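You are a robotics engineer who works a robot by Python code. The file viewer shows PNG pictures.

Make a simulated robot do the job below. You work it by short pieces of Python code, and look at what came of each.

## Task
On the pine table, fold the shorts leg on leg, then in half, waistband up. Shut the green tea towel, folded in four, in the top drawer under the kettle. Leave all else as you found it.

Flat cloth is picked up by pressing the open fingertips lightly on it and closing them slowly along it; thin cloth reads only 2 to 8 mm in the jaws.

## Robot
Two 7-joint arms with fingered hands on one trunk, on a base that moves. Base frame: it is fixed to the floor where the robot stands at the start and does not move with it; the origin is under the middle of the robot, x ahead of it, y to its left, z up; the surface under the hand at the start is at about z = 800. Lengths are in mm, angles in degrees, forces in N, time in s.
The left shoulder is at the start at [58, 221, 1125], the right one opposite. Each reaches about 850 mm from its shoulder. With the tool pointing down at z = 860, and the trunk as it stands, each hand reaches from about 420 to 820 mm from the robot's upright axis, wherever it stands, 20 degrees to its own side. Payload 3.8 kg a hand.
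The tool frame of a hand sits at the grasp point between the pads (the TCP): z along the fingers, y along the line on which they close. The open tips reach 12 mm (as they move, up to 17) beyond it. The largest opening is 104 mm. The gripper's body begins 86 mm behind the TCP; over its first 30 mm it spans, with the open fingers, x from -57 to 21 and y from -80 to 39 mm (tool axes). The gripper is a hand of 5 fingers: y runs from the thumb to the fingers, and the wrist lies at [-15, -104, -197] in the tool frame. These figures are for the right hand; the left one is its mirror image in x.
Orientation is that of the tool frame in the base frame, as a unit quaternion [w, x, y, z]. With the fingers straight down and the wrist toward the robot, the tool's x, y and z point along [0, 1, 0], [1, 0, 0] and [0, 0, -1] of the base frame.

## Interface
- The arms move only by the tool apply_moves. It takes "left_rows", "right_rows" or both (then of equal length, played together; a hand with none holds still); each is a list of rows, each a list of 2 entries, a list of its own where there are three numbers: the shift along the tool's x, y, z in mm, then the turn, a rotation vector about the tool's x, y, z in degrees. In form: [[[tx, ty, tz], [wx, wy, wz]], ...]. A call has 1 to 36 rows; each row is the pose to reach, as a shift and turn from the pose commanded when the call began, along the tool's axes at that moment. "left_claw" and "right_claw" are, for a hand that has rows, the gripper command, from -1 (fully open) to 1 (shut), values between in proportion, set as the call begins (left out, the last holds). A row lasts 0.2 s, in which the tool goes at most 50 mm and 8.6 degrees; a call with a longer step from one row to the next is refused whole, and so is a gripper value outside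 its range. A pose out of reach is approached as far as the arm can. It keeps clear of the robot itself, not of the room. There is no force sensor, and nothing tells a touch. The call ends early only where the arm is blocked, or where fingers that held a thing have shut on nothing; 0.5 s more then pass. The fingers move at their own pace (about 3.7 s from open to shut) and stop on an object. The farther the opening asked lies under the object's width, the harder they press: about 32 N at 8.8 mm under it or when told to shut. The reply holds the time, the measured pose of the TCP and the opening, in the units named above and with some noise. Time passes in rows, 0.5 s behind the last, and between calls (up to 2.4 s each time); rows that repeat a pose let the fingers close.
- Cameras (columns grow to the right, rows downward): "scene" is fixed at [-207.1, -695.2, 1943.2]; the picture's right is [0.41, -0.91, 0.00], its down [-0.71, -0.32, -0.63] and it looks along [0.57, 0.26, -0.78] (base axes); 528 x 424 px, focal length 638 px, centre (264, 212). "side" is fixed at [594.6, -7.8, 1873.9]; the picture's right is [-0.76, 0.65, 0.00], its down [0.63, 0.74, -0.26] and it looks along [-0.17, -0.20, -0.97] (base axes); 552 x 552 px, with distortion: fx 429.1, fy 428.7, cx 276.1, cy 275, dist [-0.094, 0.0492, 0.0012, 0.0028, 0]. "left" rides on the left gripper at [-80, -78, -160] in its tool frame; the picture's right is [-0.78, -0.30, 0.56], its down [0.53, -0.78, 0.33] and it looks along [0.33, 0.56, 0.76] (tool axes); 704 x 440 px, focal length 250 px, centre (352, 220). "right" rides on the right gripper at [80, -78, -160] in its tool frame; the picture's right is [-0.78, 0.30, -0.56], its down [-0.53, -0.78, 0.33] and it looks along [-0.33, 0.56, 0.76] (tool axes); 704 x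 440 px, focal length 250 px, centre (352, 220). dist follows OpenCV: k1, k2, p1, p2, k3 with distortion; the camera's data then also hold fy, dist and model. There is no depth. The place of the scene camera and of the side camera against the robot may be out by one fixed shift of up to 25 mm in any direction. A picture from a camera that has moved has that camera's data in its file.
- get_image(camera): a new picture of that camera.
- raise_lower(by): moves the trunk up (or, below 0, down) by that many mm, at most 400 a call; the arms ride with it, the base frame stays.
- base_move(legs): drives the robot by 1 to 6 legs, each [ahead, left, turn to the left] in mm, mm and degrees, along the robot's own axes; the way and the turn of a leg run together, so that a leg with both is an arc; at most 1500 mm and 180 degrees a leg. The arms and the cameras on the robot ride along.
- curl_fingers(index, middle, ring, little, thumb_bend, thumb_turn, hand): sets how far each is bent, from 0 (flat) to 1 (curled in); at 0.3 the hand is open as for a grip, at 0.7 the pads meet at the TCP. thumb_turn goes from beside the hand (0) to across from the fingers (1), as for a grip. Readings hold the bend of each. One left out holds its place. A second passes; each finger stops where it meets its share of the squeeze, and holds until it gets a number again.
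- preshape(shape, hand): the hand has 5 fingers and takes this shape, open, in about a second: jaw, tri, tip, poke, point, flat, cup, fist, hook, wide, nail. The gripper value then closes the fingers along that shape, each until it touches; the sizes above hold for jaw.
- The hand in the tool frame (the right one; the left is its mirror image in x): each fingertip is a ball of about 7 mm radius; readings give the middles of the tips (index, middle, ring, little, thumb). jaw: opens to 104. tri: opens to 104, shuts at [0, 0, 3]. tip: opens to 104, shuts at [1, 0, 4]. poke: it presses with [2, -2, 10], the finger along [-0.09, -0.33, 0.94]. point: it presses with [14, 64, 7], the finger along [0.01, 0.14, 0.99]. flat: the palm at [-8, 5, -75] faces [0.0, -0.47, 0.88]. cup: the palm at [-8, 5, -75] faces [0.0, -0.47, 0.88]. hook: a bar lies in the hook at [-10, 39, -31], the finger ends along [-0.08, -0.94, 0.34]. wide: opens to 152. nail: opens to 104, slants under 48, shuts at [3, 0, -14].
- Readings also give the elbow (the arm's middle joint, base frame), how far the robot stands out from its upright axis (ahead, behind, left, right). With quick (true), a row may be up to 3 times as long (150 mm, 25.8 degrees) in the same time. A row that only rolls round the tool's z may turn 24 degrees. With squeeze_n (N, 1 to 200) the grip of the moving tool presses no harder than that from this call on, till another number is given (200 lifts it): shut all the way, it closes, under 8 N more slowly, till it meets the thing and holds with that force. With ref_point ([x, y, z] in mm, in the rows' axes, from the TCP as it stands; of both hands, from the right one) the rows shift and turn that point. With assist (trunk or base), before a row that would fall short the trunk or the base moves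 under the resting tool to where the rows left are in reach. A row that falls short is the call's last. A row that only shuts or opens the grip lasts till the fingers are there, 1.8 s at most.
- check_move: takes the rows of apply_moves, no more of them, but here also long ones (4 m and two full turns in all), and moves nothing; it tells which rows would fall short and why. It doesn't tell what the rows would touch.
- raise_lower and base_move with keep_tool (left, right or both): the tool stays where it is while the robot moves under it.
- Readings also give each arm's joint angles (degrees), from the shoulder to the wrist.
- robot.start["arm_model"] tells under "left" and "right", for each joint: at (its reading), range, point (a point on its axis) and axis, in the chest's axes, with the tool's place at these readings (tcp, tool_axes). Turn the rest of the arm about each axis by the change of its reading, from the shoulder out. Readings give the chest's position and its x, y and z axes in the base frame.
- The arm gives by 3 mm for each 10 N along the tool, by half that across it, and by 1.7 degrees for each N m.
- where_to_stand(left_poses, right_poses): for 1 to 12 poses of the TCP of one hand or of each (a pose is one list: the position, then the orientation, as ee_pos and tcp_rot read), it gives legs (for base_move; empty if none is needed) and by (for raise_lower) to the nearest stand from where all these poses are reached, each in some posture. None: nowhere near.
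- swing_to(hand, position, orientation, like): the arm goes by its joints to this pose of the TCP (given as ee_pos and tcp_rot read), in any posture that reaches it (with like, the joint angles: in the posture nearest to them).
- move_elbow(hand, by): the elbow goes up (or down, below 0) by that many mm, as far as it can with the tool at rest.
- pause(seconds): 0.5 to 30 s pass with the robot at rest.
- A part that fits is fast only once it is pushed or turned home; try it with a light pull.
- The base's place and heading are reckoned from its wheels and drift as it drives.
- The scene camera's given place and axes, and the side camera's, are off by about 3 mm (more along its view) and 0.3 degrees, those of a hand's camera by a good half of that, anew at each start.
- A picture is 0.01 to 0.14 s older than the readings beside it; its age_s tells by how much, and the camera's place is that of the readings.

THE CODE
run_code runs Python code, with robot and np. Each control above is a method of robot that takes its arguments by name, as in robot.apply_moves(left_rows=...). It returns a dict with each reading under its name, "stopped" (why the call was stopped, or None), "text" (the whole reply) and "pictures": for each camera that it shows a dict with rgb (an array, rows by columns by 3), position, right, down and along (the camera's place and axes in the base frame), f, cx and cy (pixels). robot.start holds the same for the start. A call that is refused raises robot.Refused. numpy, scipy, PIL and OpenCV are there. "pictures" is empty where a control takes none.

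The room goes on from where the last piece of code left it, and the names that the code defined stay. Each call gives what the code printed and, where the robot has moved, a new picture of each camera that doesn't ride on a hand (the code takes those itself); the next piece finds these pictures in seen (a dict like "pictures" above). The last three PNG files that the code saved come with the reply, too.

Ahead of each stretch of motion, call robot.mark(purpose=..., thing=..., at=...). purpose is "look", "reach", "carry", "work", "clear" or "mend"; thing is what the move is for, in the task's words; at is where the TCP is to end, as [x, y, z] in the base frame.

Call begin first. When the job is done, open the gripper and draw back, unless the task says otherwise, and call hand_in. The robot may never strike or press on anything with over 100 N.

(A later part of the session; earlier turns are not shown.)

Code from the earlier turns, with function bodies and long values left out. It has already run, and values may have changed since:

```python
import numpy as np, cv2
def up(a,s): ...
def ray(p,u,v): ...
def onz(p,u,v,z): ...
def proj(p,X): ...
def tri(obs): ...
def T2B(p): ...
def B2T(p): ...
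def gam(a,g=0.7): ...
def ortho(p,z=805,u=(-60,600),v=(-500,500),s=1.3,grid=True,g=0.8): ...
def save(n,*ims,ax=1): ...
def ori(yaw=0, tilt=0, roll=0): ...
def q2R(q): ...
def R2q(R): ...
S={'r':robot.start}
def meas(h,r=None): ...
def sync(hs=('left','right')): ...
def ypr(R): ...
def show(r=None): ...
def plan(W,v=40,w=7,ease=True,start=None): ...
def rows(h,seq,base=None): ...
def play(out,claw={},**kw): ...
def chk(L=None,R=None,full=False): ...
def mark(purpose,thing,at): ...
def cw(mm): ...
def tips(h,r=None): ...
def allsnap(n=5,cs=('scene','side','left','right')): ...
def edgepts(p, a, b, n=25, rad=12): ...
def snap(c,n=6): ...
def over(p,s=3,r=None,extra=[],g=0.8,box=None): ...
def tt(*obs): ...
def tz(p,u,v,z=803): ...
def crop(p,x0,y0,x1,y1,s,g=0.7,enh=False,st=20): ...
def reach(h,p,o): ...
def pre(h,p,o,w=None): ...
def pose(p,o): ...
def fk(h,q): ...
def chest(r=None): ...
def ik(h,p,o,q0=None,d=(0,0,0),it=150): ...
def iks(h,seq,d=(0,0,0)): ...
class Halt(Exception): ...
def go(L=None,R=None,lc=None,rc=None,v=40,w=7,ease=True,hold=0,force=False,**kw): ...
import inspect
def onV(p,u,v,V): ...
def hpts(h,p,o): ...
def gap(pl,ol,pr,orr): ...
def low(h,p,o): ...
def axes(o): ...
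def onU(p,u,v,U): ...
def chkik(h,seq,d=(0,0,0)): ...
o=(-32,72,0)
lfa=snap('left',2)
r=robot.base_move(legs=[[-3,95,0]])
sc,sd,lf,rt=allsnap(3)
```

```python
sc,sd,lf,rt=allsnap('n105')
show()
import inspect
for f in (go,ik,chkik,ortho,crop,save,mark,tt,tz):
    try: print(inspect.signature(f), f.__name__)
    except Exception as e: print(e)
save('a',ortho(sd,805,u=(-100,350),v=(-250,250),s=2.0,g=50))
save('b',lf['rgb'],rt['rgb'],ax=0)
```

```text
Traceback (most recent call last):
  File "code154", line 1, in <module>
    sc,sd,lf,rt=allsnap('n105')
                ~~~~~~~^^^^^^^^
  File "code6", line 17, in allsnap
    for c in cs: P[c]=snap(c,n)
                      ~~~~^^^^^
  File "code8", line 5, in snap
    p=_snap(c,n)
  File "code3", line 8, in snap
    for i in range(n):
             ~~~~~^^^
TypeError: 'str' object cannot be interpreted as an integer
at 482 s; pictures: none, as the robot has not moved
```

```python
sc,sd,lf,rt=allsnap(3)
show()
import inspect
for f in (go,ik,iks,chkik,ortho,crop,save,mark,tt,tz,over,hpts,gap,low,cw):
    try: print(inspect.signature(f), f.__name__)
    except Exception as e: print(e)
save('a',ortho(sd,805,u=(-100,350),v=(-250,250),s=2.0,g=50))
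save('b',lf['rgb'],rt['rgb'],ax=0)
```

```text
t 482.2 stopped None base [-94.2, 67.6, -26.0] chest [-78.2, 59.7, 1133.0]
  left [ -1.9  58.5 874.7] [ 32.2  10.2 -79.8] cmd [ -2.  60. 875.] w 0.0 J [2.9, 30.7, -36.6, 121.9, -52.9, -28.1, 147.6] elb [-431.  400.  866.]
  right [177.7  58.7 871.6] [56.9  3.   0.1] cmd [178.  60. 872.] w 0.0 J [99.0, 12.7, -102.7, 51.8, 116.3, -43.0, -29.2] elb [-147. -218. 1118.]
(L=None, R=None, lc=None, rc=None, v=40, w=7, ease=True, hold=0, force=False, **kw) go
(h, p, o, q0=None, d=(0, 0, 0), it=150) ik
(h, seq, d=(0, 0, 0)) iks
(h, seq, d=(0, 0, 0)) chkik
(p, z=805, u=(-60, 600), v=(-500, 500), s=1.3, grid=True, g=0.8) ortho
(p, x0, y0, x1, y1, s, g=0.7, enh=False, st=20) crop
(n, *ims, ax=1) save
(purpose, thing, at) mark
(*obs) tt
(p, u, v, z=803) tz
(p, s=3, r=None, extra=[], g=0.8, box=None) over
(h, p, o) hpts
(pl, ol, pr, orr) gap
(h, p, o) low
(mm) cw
at 482 s; pictures: a.png, b.png
```

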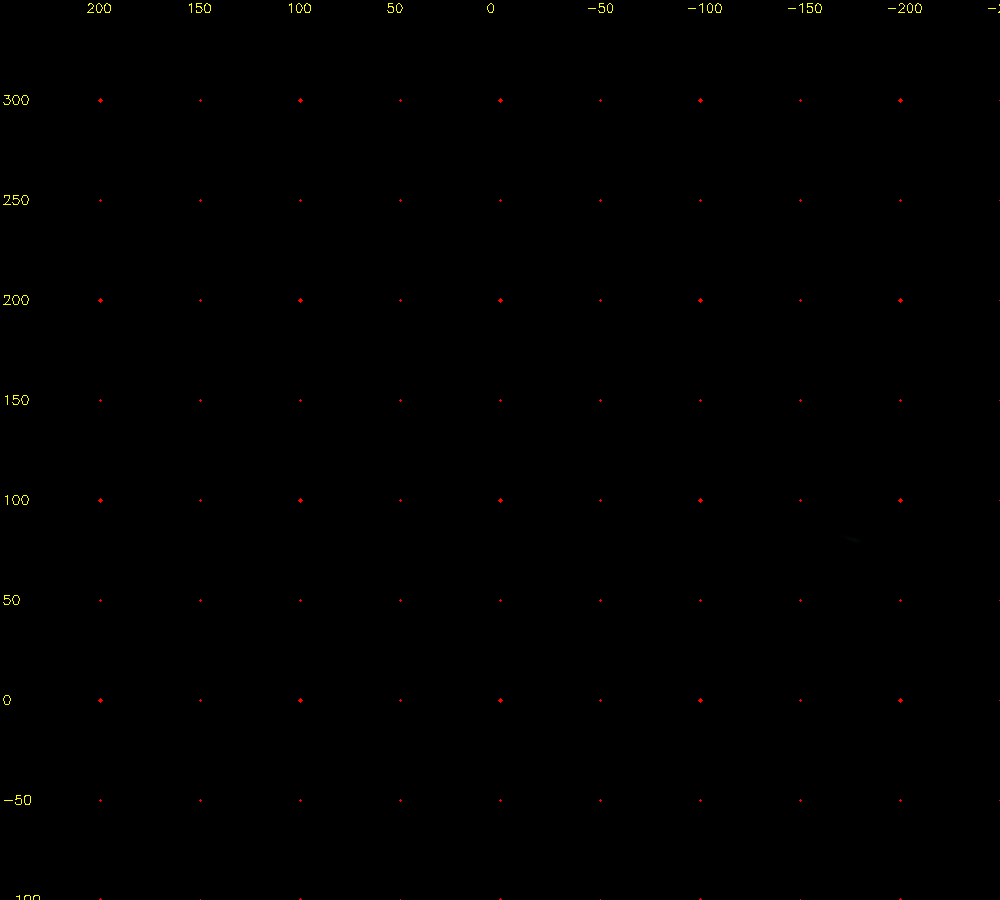

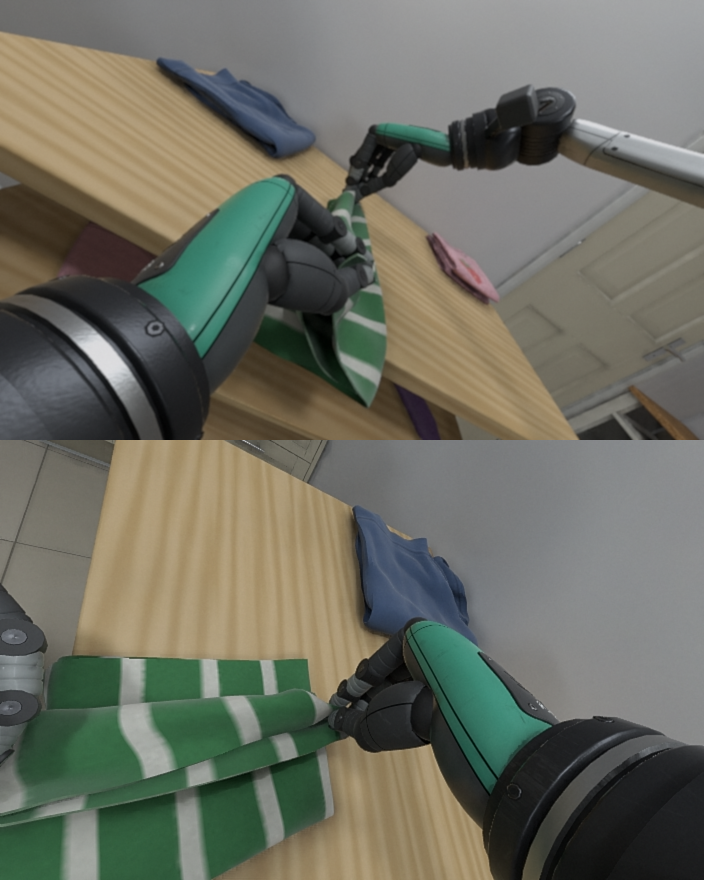

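```python
save('a',ortho(sd,805,u=(-100,350),v=(-250,250),s=2.0))
save('b',crop(rt,0,150,420,440,2.4))
save('c',crop(sc,100,100,528,424,2.4))
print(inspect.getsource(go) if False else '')
print(np.round([B2T(t) for t in tips('left')]));print(np.round([B2T(t) for t in tips('right')]))
```

```text
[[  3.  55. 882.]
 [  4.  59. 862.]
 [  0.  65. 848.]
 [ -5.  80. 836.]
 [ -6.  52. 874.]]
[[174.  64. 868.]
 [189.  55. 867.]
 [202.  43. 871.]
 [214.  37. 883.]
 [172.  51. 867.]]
at 482 s; pictures: a.png, b.png, c.png
```

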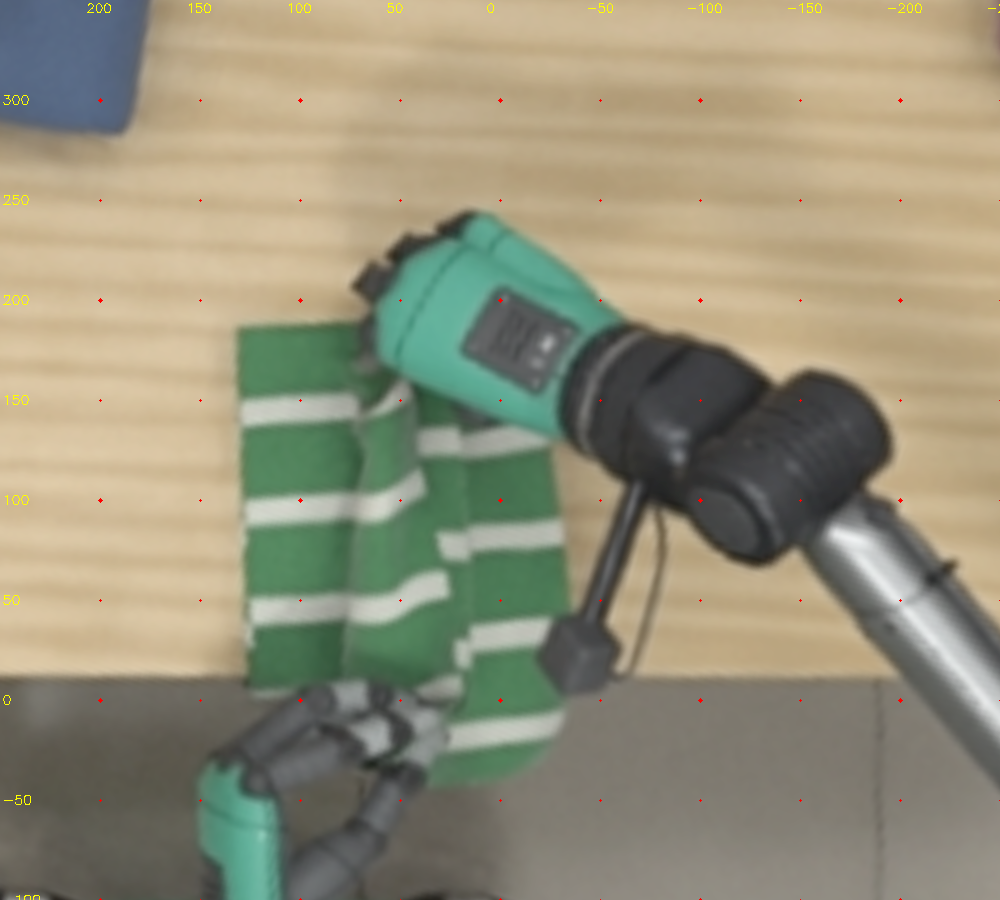

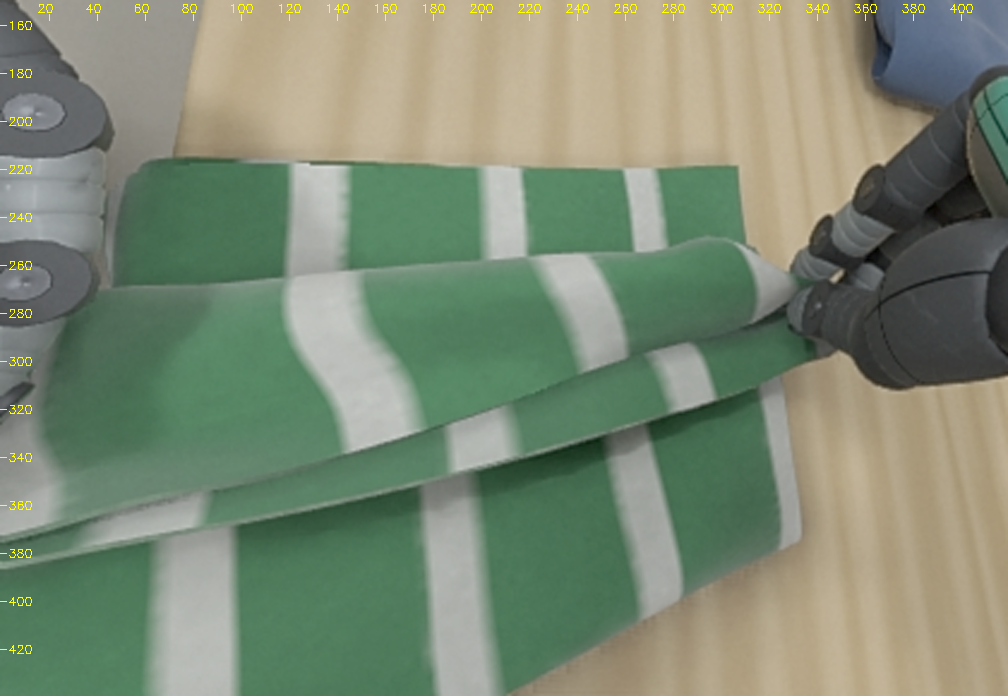

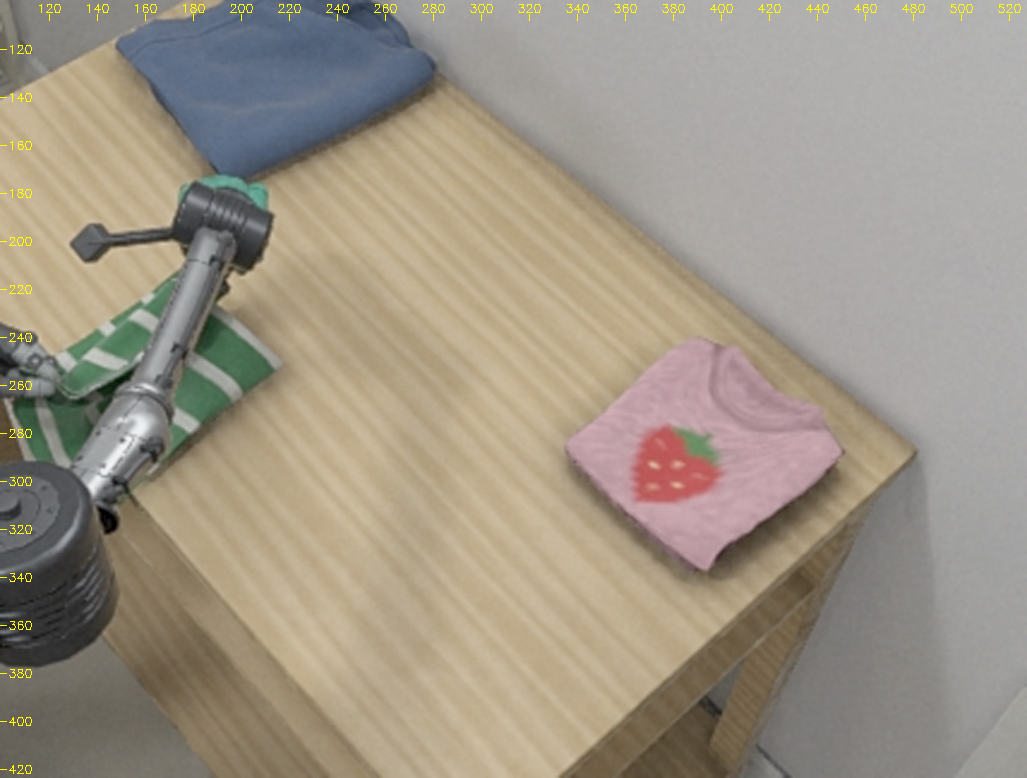

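```python
for p,o in [((-2,100,840),(40,0,-90)),((-4,100,845),(35,5,-85)),((-4,100,845),(32,10,-80)),((-4,100,845),(20,10,-80))]:
    H=np.array(hpts('left',np.array(p,float),o))
    m=H[:,2]<820
    print(p,o,H.shape,np.round(H[m]).tolist())
    print(chkik('left',[(p,o)]))
print(chkik('right',[((178,100,835),(57,3,0)),((178,125,850),(57,15,0)),((178,150,880),(57,15,0))]))
print(tz(rt,307,219),tz(rt,332,372),tz(rt,75,216),tz(rt,210,438))
save('a',crop(lf,230,160,430,420,3.5))
```

```text
Traceback (most recent call last):
  File "code157", line 3, in <module>
    m=H[:,2]<820
      ~^^^^^
IndexError: too many indices for array: array is 0-dimensional, but 2 were indexed
at 482 s; pictures: none, as the robot has not moved
```

```python
H=hpts('left',np.array((-2,100,840.)),(40,0,-90))
print(type(H)); print(H if not isinstance(H,dict) else {k:np.round(v).tolist() if not isinstance(v,tuple) else v for k,v in H.items()})
print(chkik('right',[((178,100,835),(57,3,0)),((178,125,850),(57,15,0)),((178,150,880),(57,15,0))]))
print(tz(rt,307,219),tz(rt,332,372),tz(rt,75,216),tz(rt,210,438))
save('a',crop(lf,230,160,430,420,3.5))
```

```text
<class 'dict'>
{'idx': [6.0, 101.0, 846.0], 'lit': [-2.0, 116.0, 798.0], 'th': [-6.0, 93.0, 840.0], 'pipI': [6.0, 140.0, 850.0], 'pipL': [-2.0, 146.0, 795.0], 'knI': [-10.0, 174.0, 852.0], 'knL': [-19.0, 175.0, 792.0], 'palm': [-74.0, 170.0, 825.0], 'thb': [-81.0, 125.0, 845.0], 'cuff': [-141.0, 180.0, 825.0], 'wr': [-208.0, 184.0, 825.0], 'cam': [-165.0, 172.0, 920.0]}
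right (178, 100, 835) (57, 3, 0) [ 80.   3. -67.  42.  79. -53. -28.] 0.0 0.0 [-157. -169. 1042.]
right (178, 125, 850) (57, 15, 0) [ 75.   8. -65.  53.  80. -43. -28.] 0.0 0.0 [-165. -195. 1019.]
right (178, 150, 880) (57, 15, 0) [ 79.   5. -67.  52.  80. -44. -24.] 0.0 0.0 [-158. -180. 1037.]
None
[187.7 126.3 803. ] [189.2 -21.8 803. ] [ 17.1 121.4 803. ] [ 93.1 -31.7 803. ]
at 482 s; pictures: a.png
```

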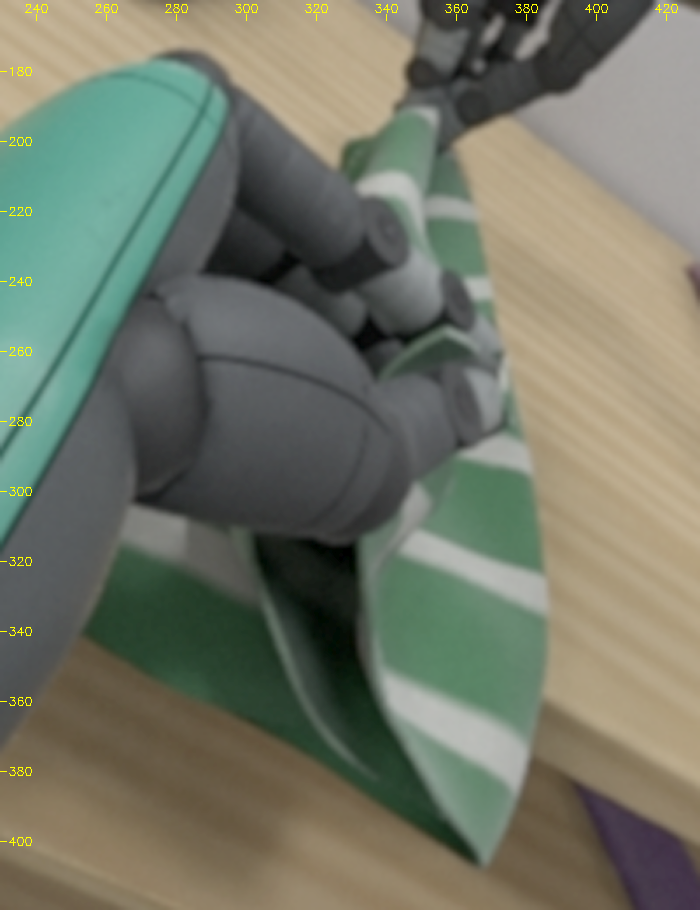

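```python
mark('work','green tea towel',(178,108,836))
r=go([((-4,108,848),(32,10,-80))],[((178,108,836),(57,13,0))],v=14)
show()
sc,sd,lf,rt=allsnap(3)
save('a',ortho(sd,805,u=(-100,300),v=(-150,250),s=2.0))
save('b',lf['rgb'],rt['rgb'],ax=0)
```

```text
t 483.9 stopped None base [-94.2, 67.6, -26.0] chest [-78.4, 59.8, 1133.5]
  left [ -3.9 106.6 848.4] [ 32.   10.1 -79.8] cmd [ -4. 108. 848.] w 0.0 J [-8.2, 26.6, -22.7, 119.9, -55.7, -13.6, 147.6] elb [-481.  388.  865.]
  right [177.7 107.1 836.2] [56.9 12.9  0.1] cmd [178. 108. 836.] w 0.0 J [91.5, 11.2, -99.7, 52.9, 115.6, -29.9, -32.4] elb [-149. -211. 1082.]
at 484 s; pictures: scene, side, a.png, b.png
```

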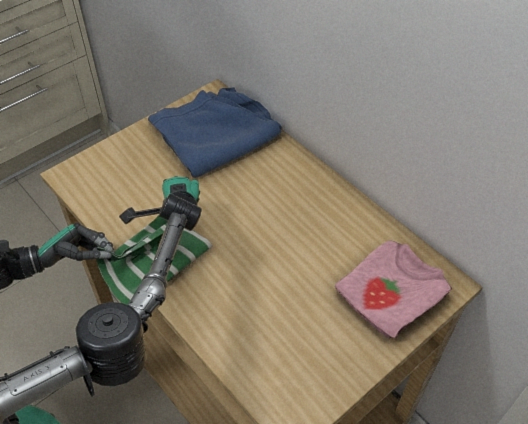

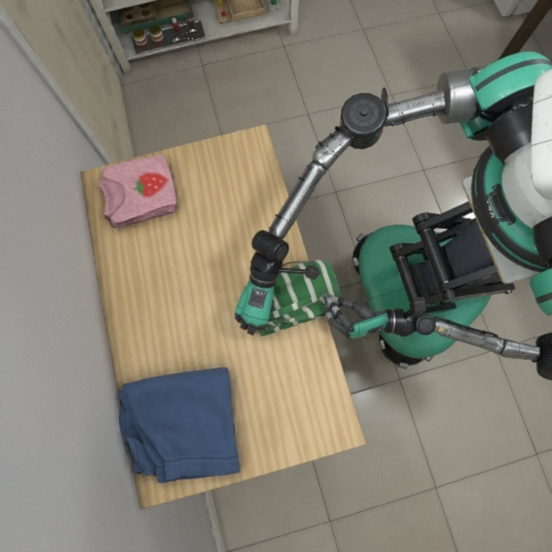

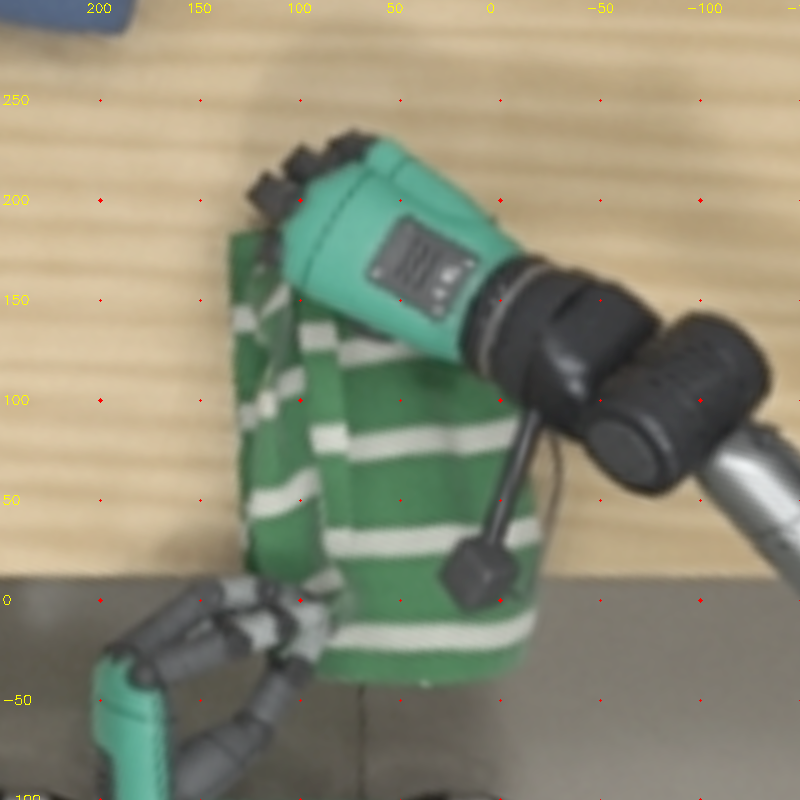

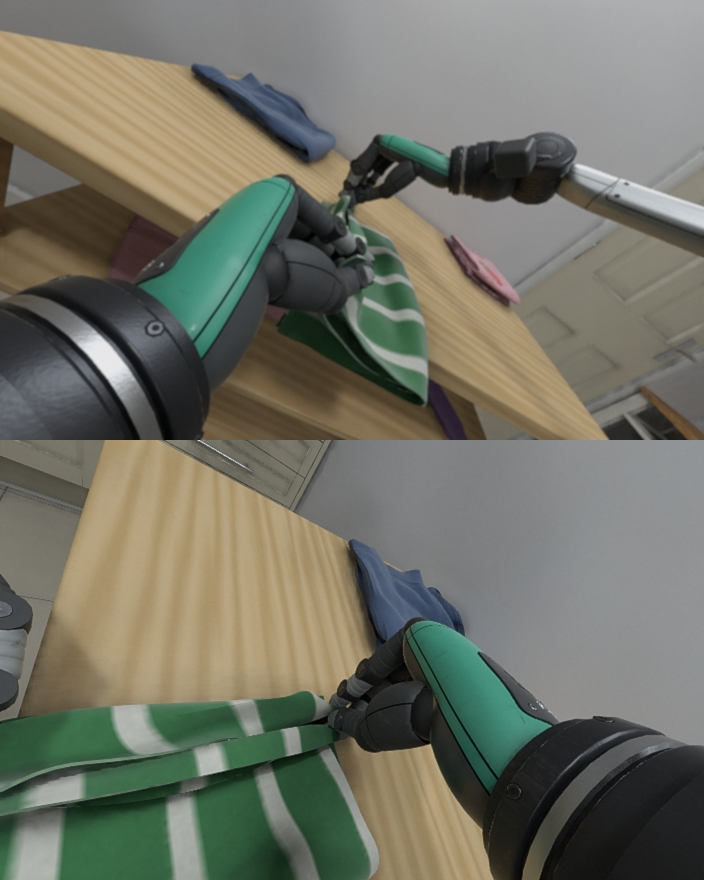

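```python
chkik('left',[((-3,60,880),(32,10,-80)),((-3,0,905),(30,15,-70)),((-3,-45,900),(28,20,-65)),((-3,10,878),(30,15,-72)),((-4,72,848),(32,10,-80))])
chkik('left',[((-3,60,880),(32,10,-80)),((-3,0,905),(32,10,-80)),((-3,-45,900),(32,10,-80)),((-3,10,878),(32,10,-80)),((-4,72,848),(32,10,-80))])
chkik('right',[((178,60,878),(57,8,0)),((178,0,903),(57,3,0)),((178,-45,897),(57,3,0)),((178,10,872),(57,3,0)),((178,72,836),(57,8,0))])
print(tz(rt,380,430),tz(rt,375,410))
save('a',crop(rt,0,200,420,440,2.4)); save('b',crop(lf,250,170,450,420,3.5))
```

```text
left (-3, 60, 880) (32, 10, -80) [-10.   9. -21. 123. -16. -14.  93.] 0.0 0.0 [-497.  303.  844.]
left (-3, 0, 905) (30, 15, -70) [  0.  10. -34. 124. -32. -33.  99.] 0.0 0.0 [-448.  300.  836.]
left (-3, -45, 900) (28, 20, -65) [  7.   8. -43. 119. -42. -39. 102.] 0.0 0.0 [-416.  288.  835.]
left (-3, 10, 878) (30, 15, -72) [ -4.   8. -30. 121. -33. -24.  98.] 0.0 0.0 [-472.  292.  838.]
left (-4, 72, 848) (32, 10, -80) [-11.   9. -18. 118. -13.  -8.  90.] 0.0 0.0 [-504.  304.  846.]
left (-3, 60, 880) (32, 10, -80) [-10.   9. -21. 123. -16. -14.  93.] 0.0 0.0 [-497.  303.  844.]
left (-3, 0, 905) (32, 10, -80) [ -5.   4. -30. 122. -32. -21. 102.] 0.0 0.0 [-477.  271.  838.]
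left (-3, -45, 900) (32, 10, -80) [ -3.  -1. -35. 116. -45. -23. 112.] 0.0 0.0 [-465.  246.  837.]
left (-3, 10, 878) (32, 10, -80) [ -8.   2. -26. 119. -30. -15.  99.] 0.0 0.0 [-490.  266.  840.]
left (-4, 72, 848) (32, 10, -80) [-11.   9. -18. 118. -13.  -8.  90.] 0.0 0.0 [-504.  304.  846.]
right (178, 60, 878) (57, 8, 0) [ 79.  14. -64.  57.  81. -54. -27.] 0.0 0.0 [-162. -227. 1040.]
right (178, 0, 903) (57, 3, 0) [ 83.  19. -63.  58.  83. -62. -28.] 0.0 0.0 [-163. -253. 1058.]
right (178, -45, 897) (57, 3, 0) [ 81.  24. -61.  60.  85. -64. -32.] 0.0 0.0 [-173. -278. 1053.]
right (178, 10, 872) (57, 3, 0) [ 80.  17. -64.  56.  82. -60. -29.] 0.0 0.0 [-164. -244. 1045.]
right (178, 72, 836) (57, 8, 0) [ 76.  11. -64.  52.  80. -51. -30.] 0.0 0.0 [-165. -211. 1023.]
[194.3  -4.2 803. ] [194.8   7.7 803. ]
at 484 s; pictures: a.png, b.png
```

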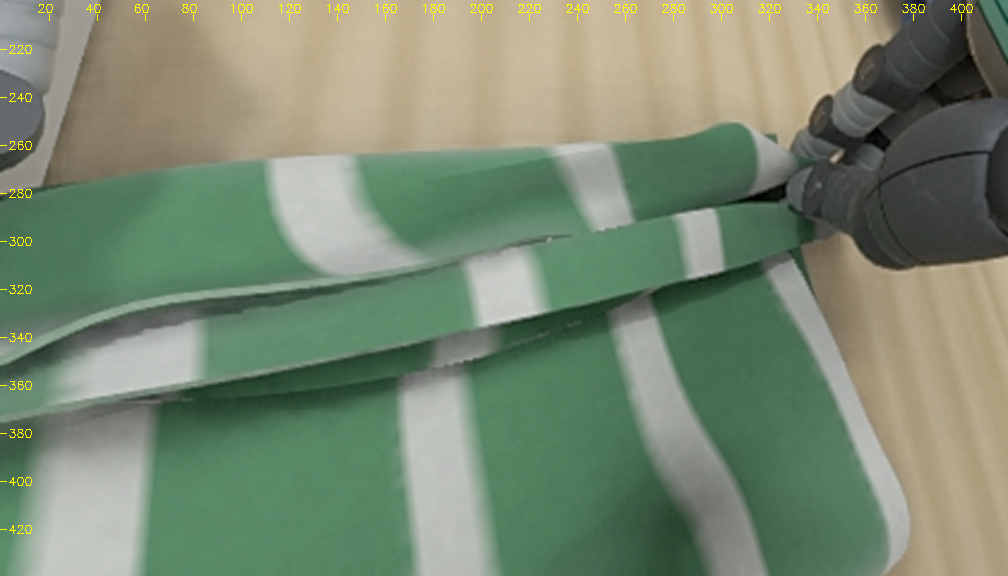

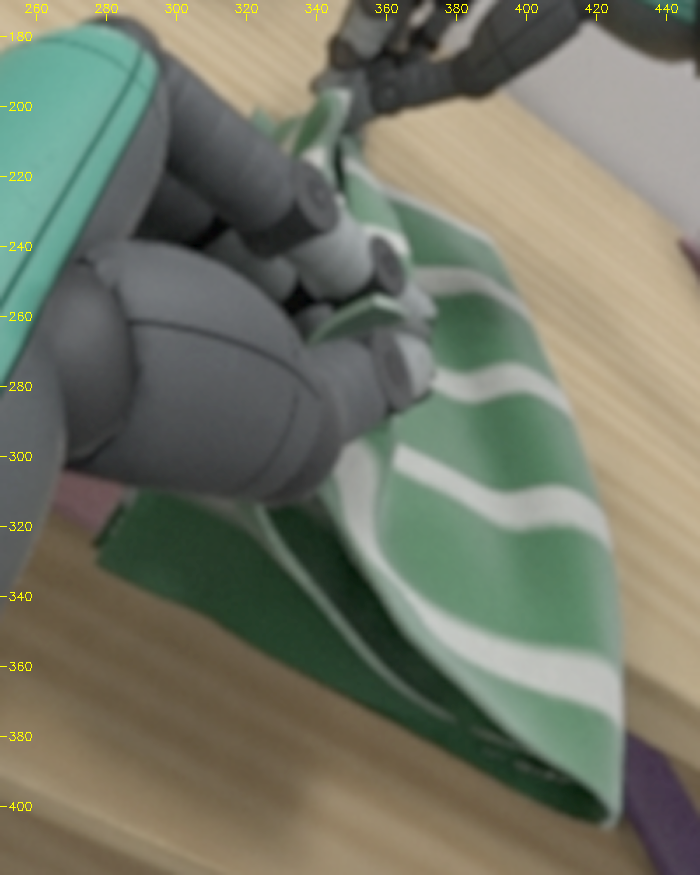

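```python
mark('mend','green tea towel',(178,0,888))
r=go([((-3,70,876),(32,10,-80)),((-3,20,892),(30,14,-74))],[((178,58,872),(57,8,0)),((178,0,888),(57,3,0))],v=20)
show()
sc,sd,lf,rt=allsnap(3)
save('a',ortho(sd,805,u=(-100,300),v=(-150,250),s=2.0))
save('b',crop(rt,0,150,420,440,2.4)); save('c',crop(lf,220,150,450,420,3))
```

```text
t 486.1 stopped None base [-94.2, 67.6, -26.0] chest [-78.2, 59.9, 1133.7]
  left [ -2.8  18.1 891.8] [ 30.1  13.8 -73.8] cmd [ -3.  20. 892.] w 0.0 J [8.3, 26.1, -41.7, 123.3, -42.9, -35.3, 128.4] elb [-409.  376.  856.]
  right [177.9  -1.4 888.7] [56.8  3.3 -0. ] cmd [178.   0. 888.] w 0.0 J [100.7, 22.1, -101.9, 58.4, 117.5, -44.8, -32.3] elb [-158. -265. 1128.]
at 486 s; pictures: scene, side, a.png, b.png, c.png
```

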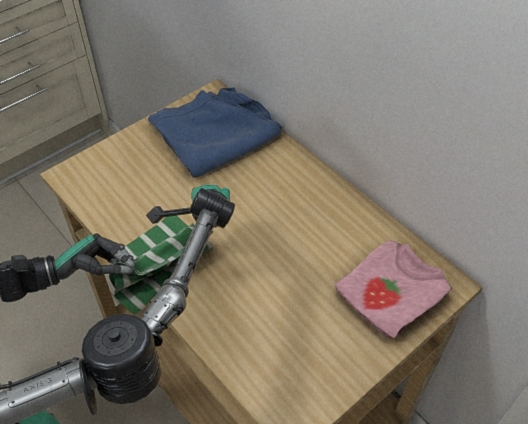

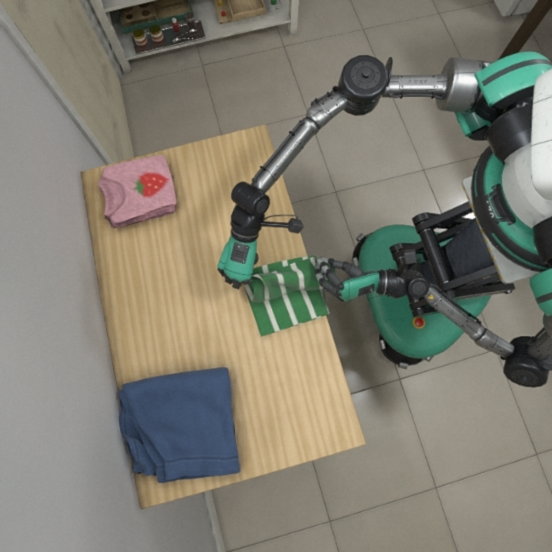

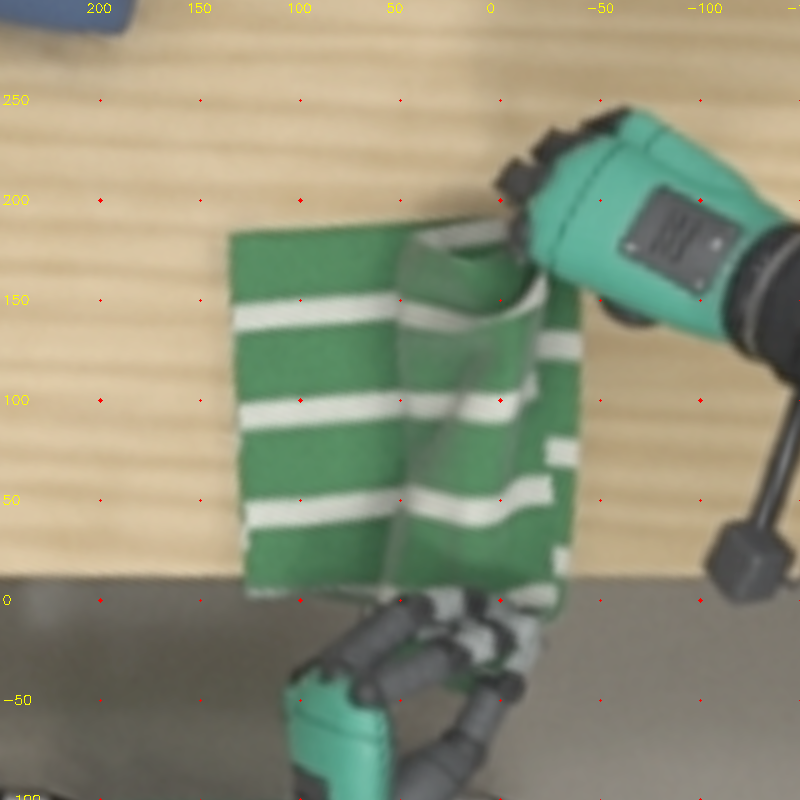

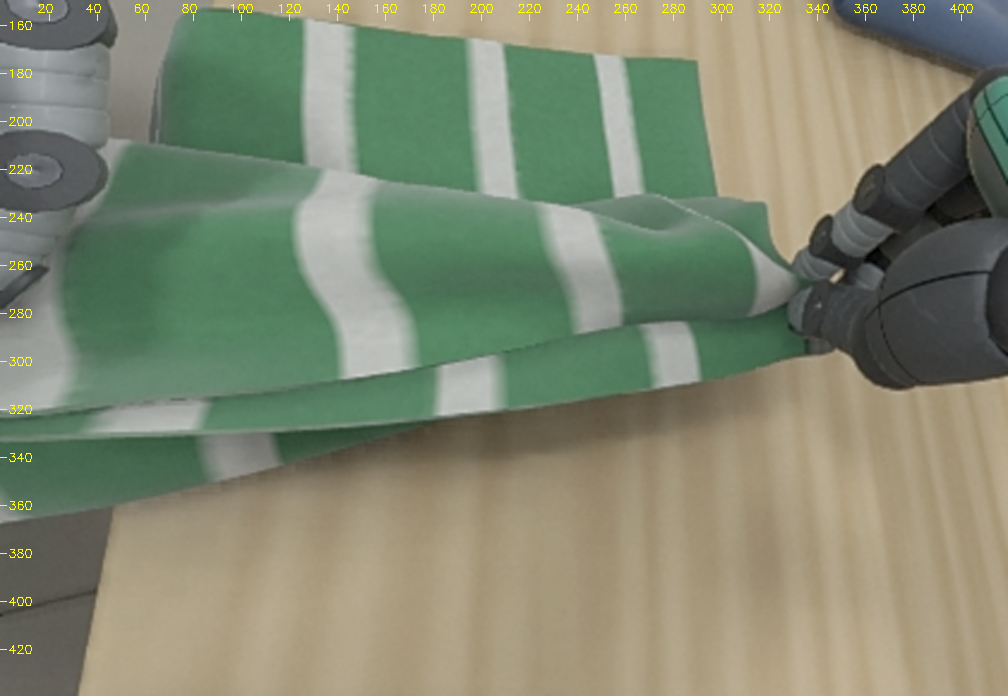

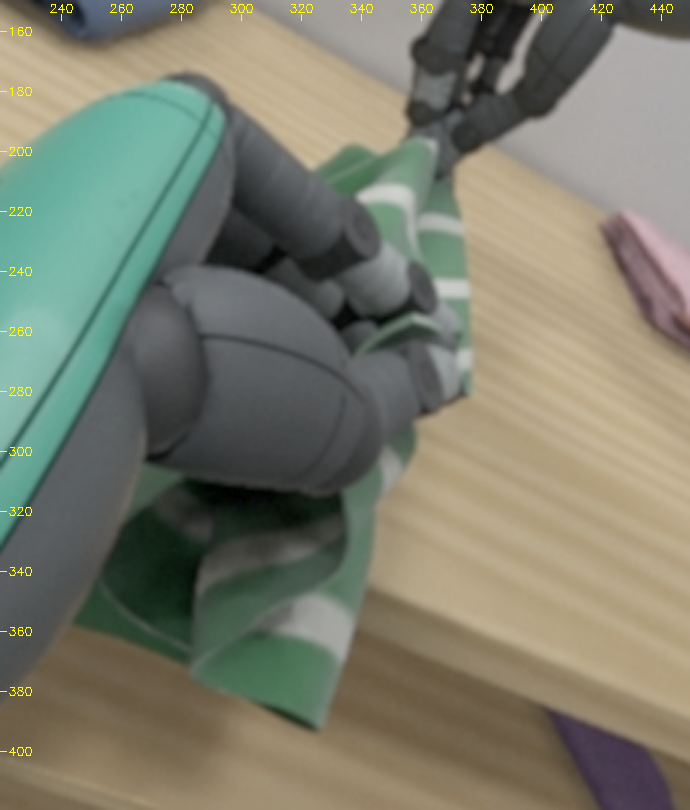

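```python
mark('mend','green tea towel',(178,-58,924))
r=go([((-3,-50,934),(27,22,-62))],[((178,-58,924),(57,3,0))],v=20)
show()
sc,sd,lf,rt=allsnap(3)
save('a',ortho(sd,805,u=(-100,300),v=(-150,250),s=2.0))
save('b',crop(rt,0,100,420,440,2.2)); save('c',crop(lf,200,150,450,430,3))
```

```text
t 487.7 stopped None base [-94.2, 67.6, -26.0] chest [-78.1, 60.0, 1133.2]
  left [ -3.2 -51.8 933.7] [ 26.9  22.  -62.2] cmd [ -3. -50. 934.] w 0.0 J [21.9, 15.9, -52.9, 122.5, -37.5, -54.2, 106.9] elb [-348.  321.  850.]
  right [178.1 -59.  923.6] [56.8  3.3 -0. ] cmd [178. -58. 924.] w 0.0 J [103.0, 29.5, -99.0, 61.0, 118.6, -50.4, -36.0] elb [-172. -300. 1139.]
at 488 s; pictures: scene, side, a.png, b.png, c.png
```

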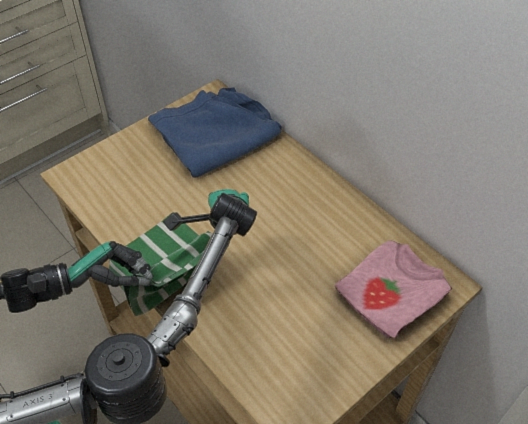

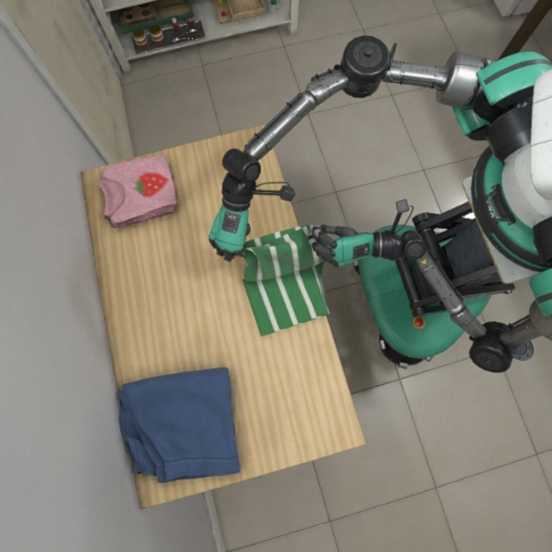

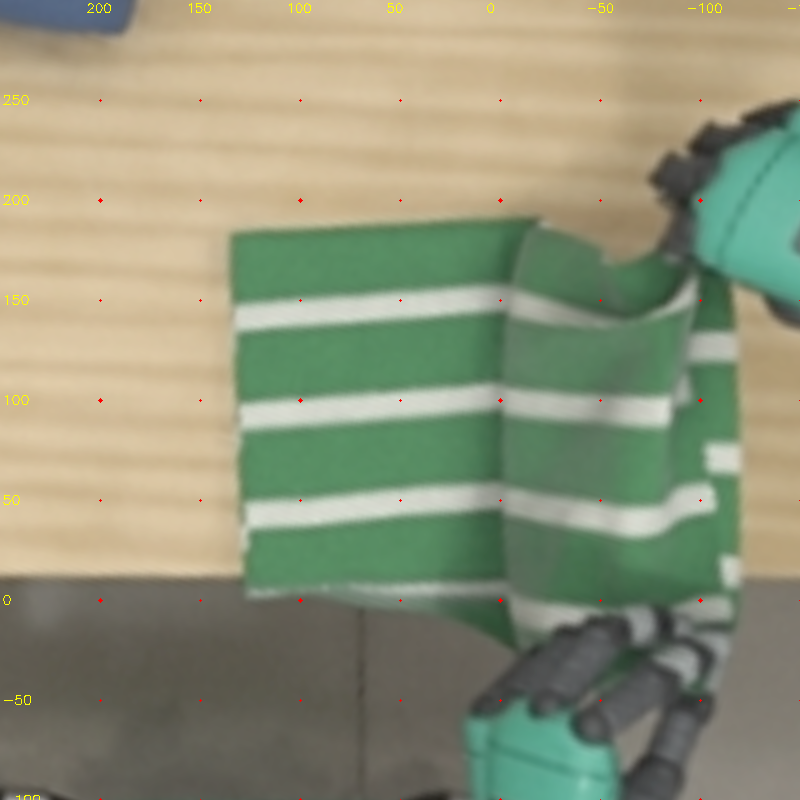

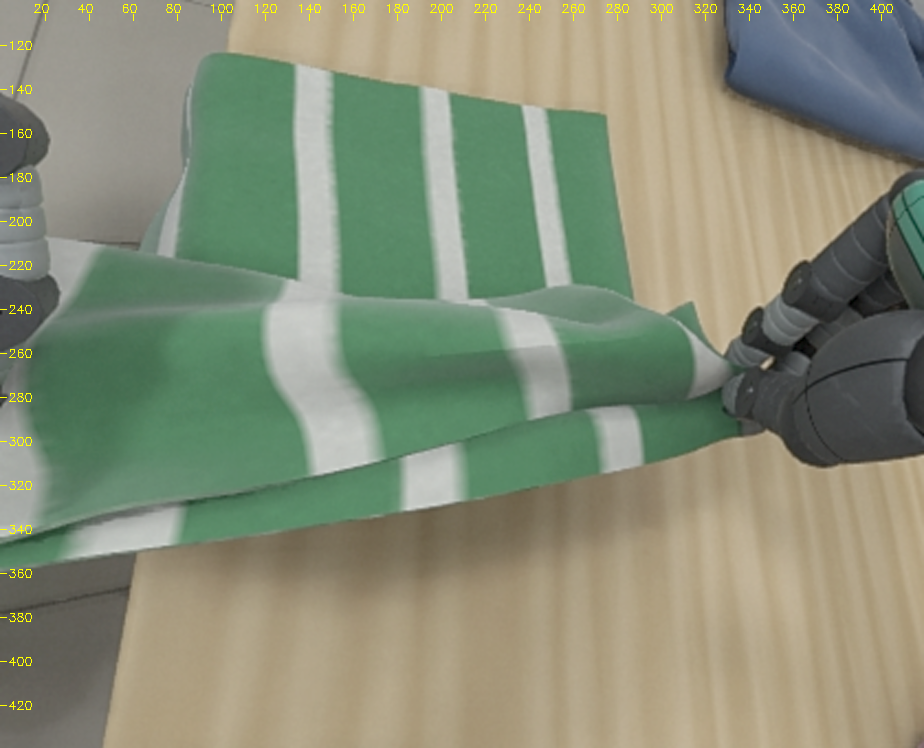

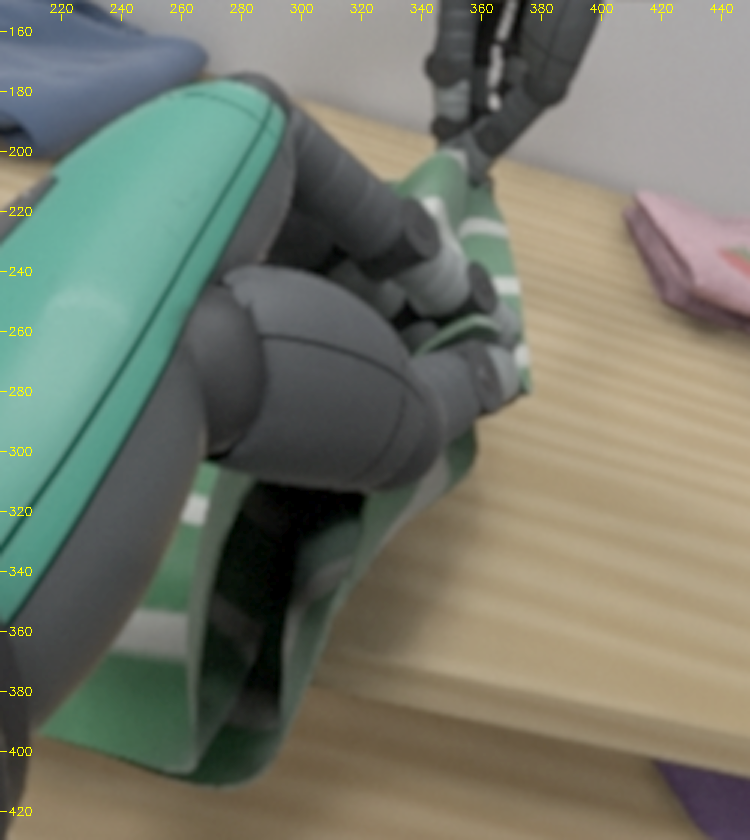

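```python
def cur(h):
    r=S['r']; return r
for o in [(27,22,-62),(20,30,-50),(10,40,-40),(0,50,-25)]:
    chkik('left',[((-3,-112,898),o)])
chkik('right',[((178,-122,888),(57,3,0)),((178,-70,902),(57,3,0))])
import math
print(gap(np.array((-3,-112,898.)),(20,30,-50),np.array((178,-122,888.)),(57,3,0)))
```

```text
left (-3, -112, 898) (27, 22, -62) [ 18.   3. -54. 109. -49. -49. 109.] 0.0 0.0 [-367.  259.  840.]
left (-3, -112, 898) (20, 30, -50) [ 24.   6. -58. 110. -45. -55.  97.] 0.0 0.0 [-338.  269.  847.]
left (-3, -112, 898) (10, 40, -40) [ 27.   9. -60. 110. -46. -52.  89.] 0.0 0.0 [-327.  283.  852.]
left (-3, -112, 898) (0, 50, -25) [ 29.   9. -64. 108. -53. -53.  83.] 0.0 0.0 [-319.  284.  855.]
right (178, -122, 888) (57, 3, 0) [ 78.  31. -57.  59.  89. -67. -41.] 0.0 0.0 [-189. -310. 1047.]
right (178, -70, 902) (57, 3, 0) [ 81.  27. -60.  60.  87. -65. -35.] 0.0 0.0 [-177. -291. 1054.]
(96, 'knI', 'cam')
at 488 s; pictures: none, as the robot has not moved
```

```python
mark('mend','green tea towel',(178,-122,888))
r=go([((-3,-114,898),(22,28,-53))],[((178,-122,888),(57,5,0))],v=20)
show()
sc,sd,lf,rt=allsnap(3)
save('a',ortho(sd,805,u=(-100,300),v=(-200,200),s=2.0))
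save('b',crop(rt,0,100,420,440,2.2)); save('c',crop(lf,200,150,450,430,3))
```

```text
t 489.6 stopped None base [-94.2, 67.6, -26.0] chest [-78.3, 59.9, 1133.4]
  left [  -2.6 -116.2  897.3] [ 22.1  28.2 -52.7] cmd [  -3. -114.  898.] w 0.0 J [25.6, 6.2, -59.8, 109.3, -45.1, -56.2, 102.5] elb [-332.  270.  850.]
  right [ 177.2 -123.5  887.8] [56.7  5.   0.2] cmd [ 178. -122.  888.] w 0.0 J [98.2, 36.3, -97.6, 60.3, 123.0, -49.6, -46.9] elb [-188. -331. 1118.]
at 490 s; pictures: scene, side, a.png, b.png, c.png
```

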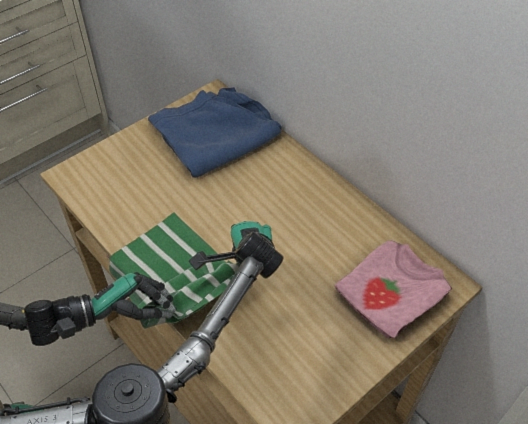

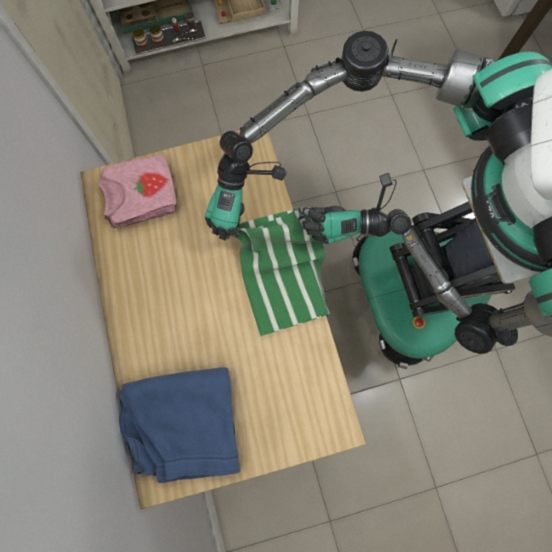

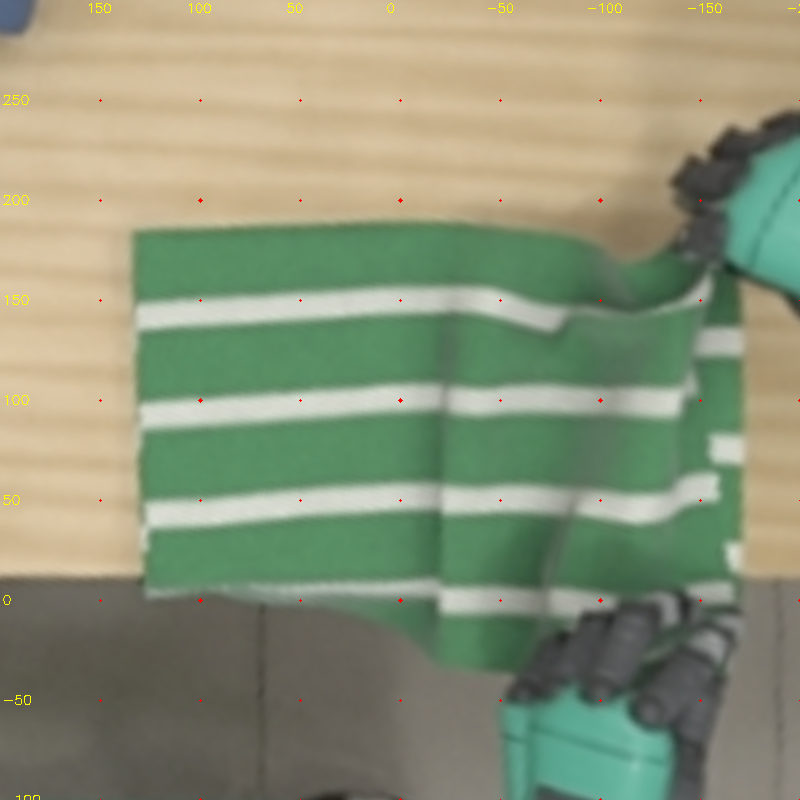

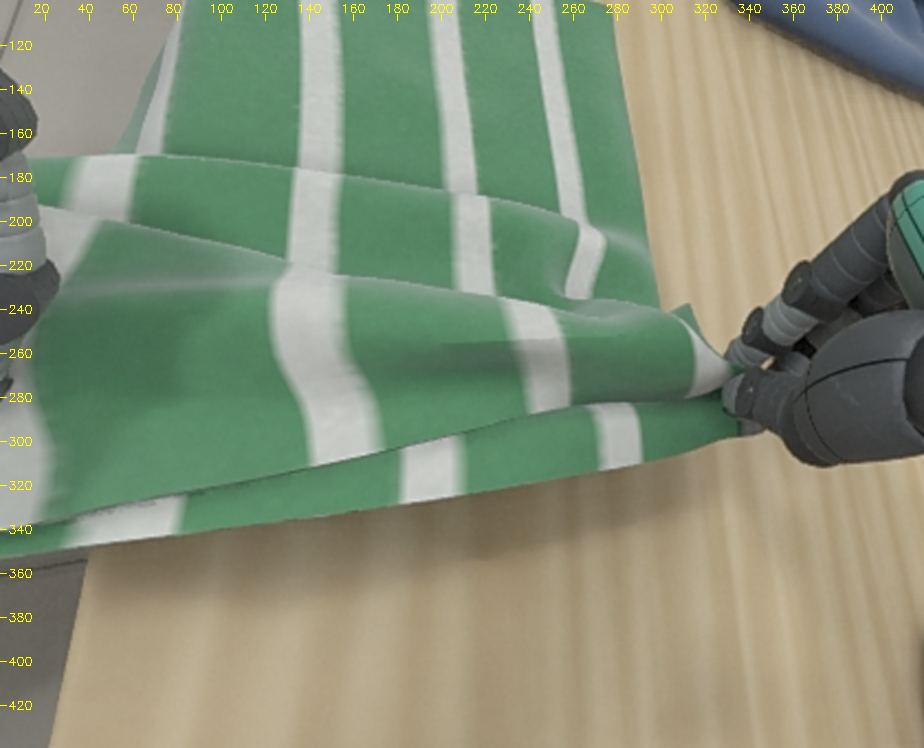

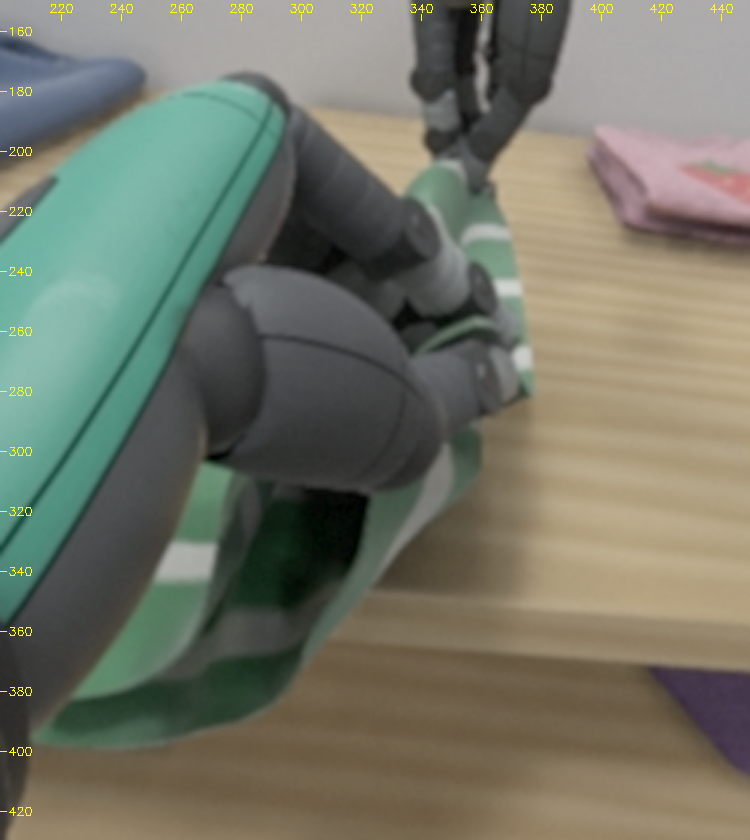

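```python
mark('work','green tea towel',(178,36,872))
r=go([((-3,-62,914),(26,22,-62)),((-3,-5,908),(30,14,-73)),((-3,46,882),(32,10,-80))],
     [((178,-70,903),(57,3,0)),((178,-15,897),(57,3,0)),((178,36,872),(57,6,0))],v=22)
show()
sc,sd,lf,rt=allsnap(3)
save('a',ortho(sd,805,u=(-100,300),v=(-200,200),s=2.0))
save('b',crop(rt,0,100,420,440,2.2)); save('c',crop(lf,200,150,450,430,3))
```

```text
t 492.0 stopped None base [-94.2, 67.6, -26.0] chest [-78.4, 59.8, 1133.3]
  left [ -3.4  44.5 881.4] [ 32.2  10.2 -80. ] cmd [ -3.  46. 882.] w 0.0 J [1.7, 26.0, -35.7, 122.0, -50.7, -27.2, 140.9] elb [-438.  379.  856.]
  right [178.3  35.1 872. ] [56.9  6.3 -0.2] cmd [178.  36. 872.] w 0.0 J [98.0, 18.9, -101.1, 57.6, 116.0, -39.9, -31.1] elb [-153. -249. 1114.]
at 493 s; pictures: scene, side, a.png, b.png, c.png
```

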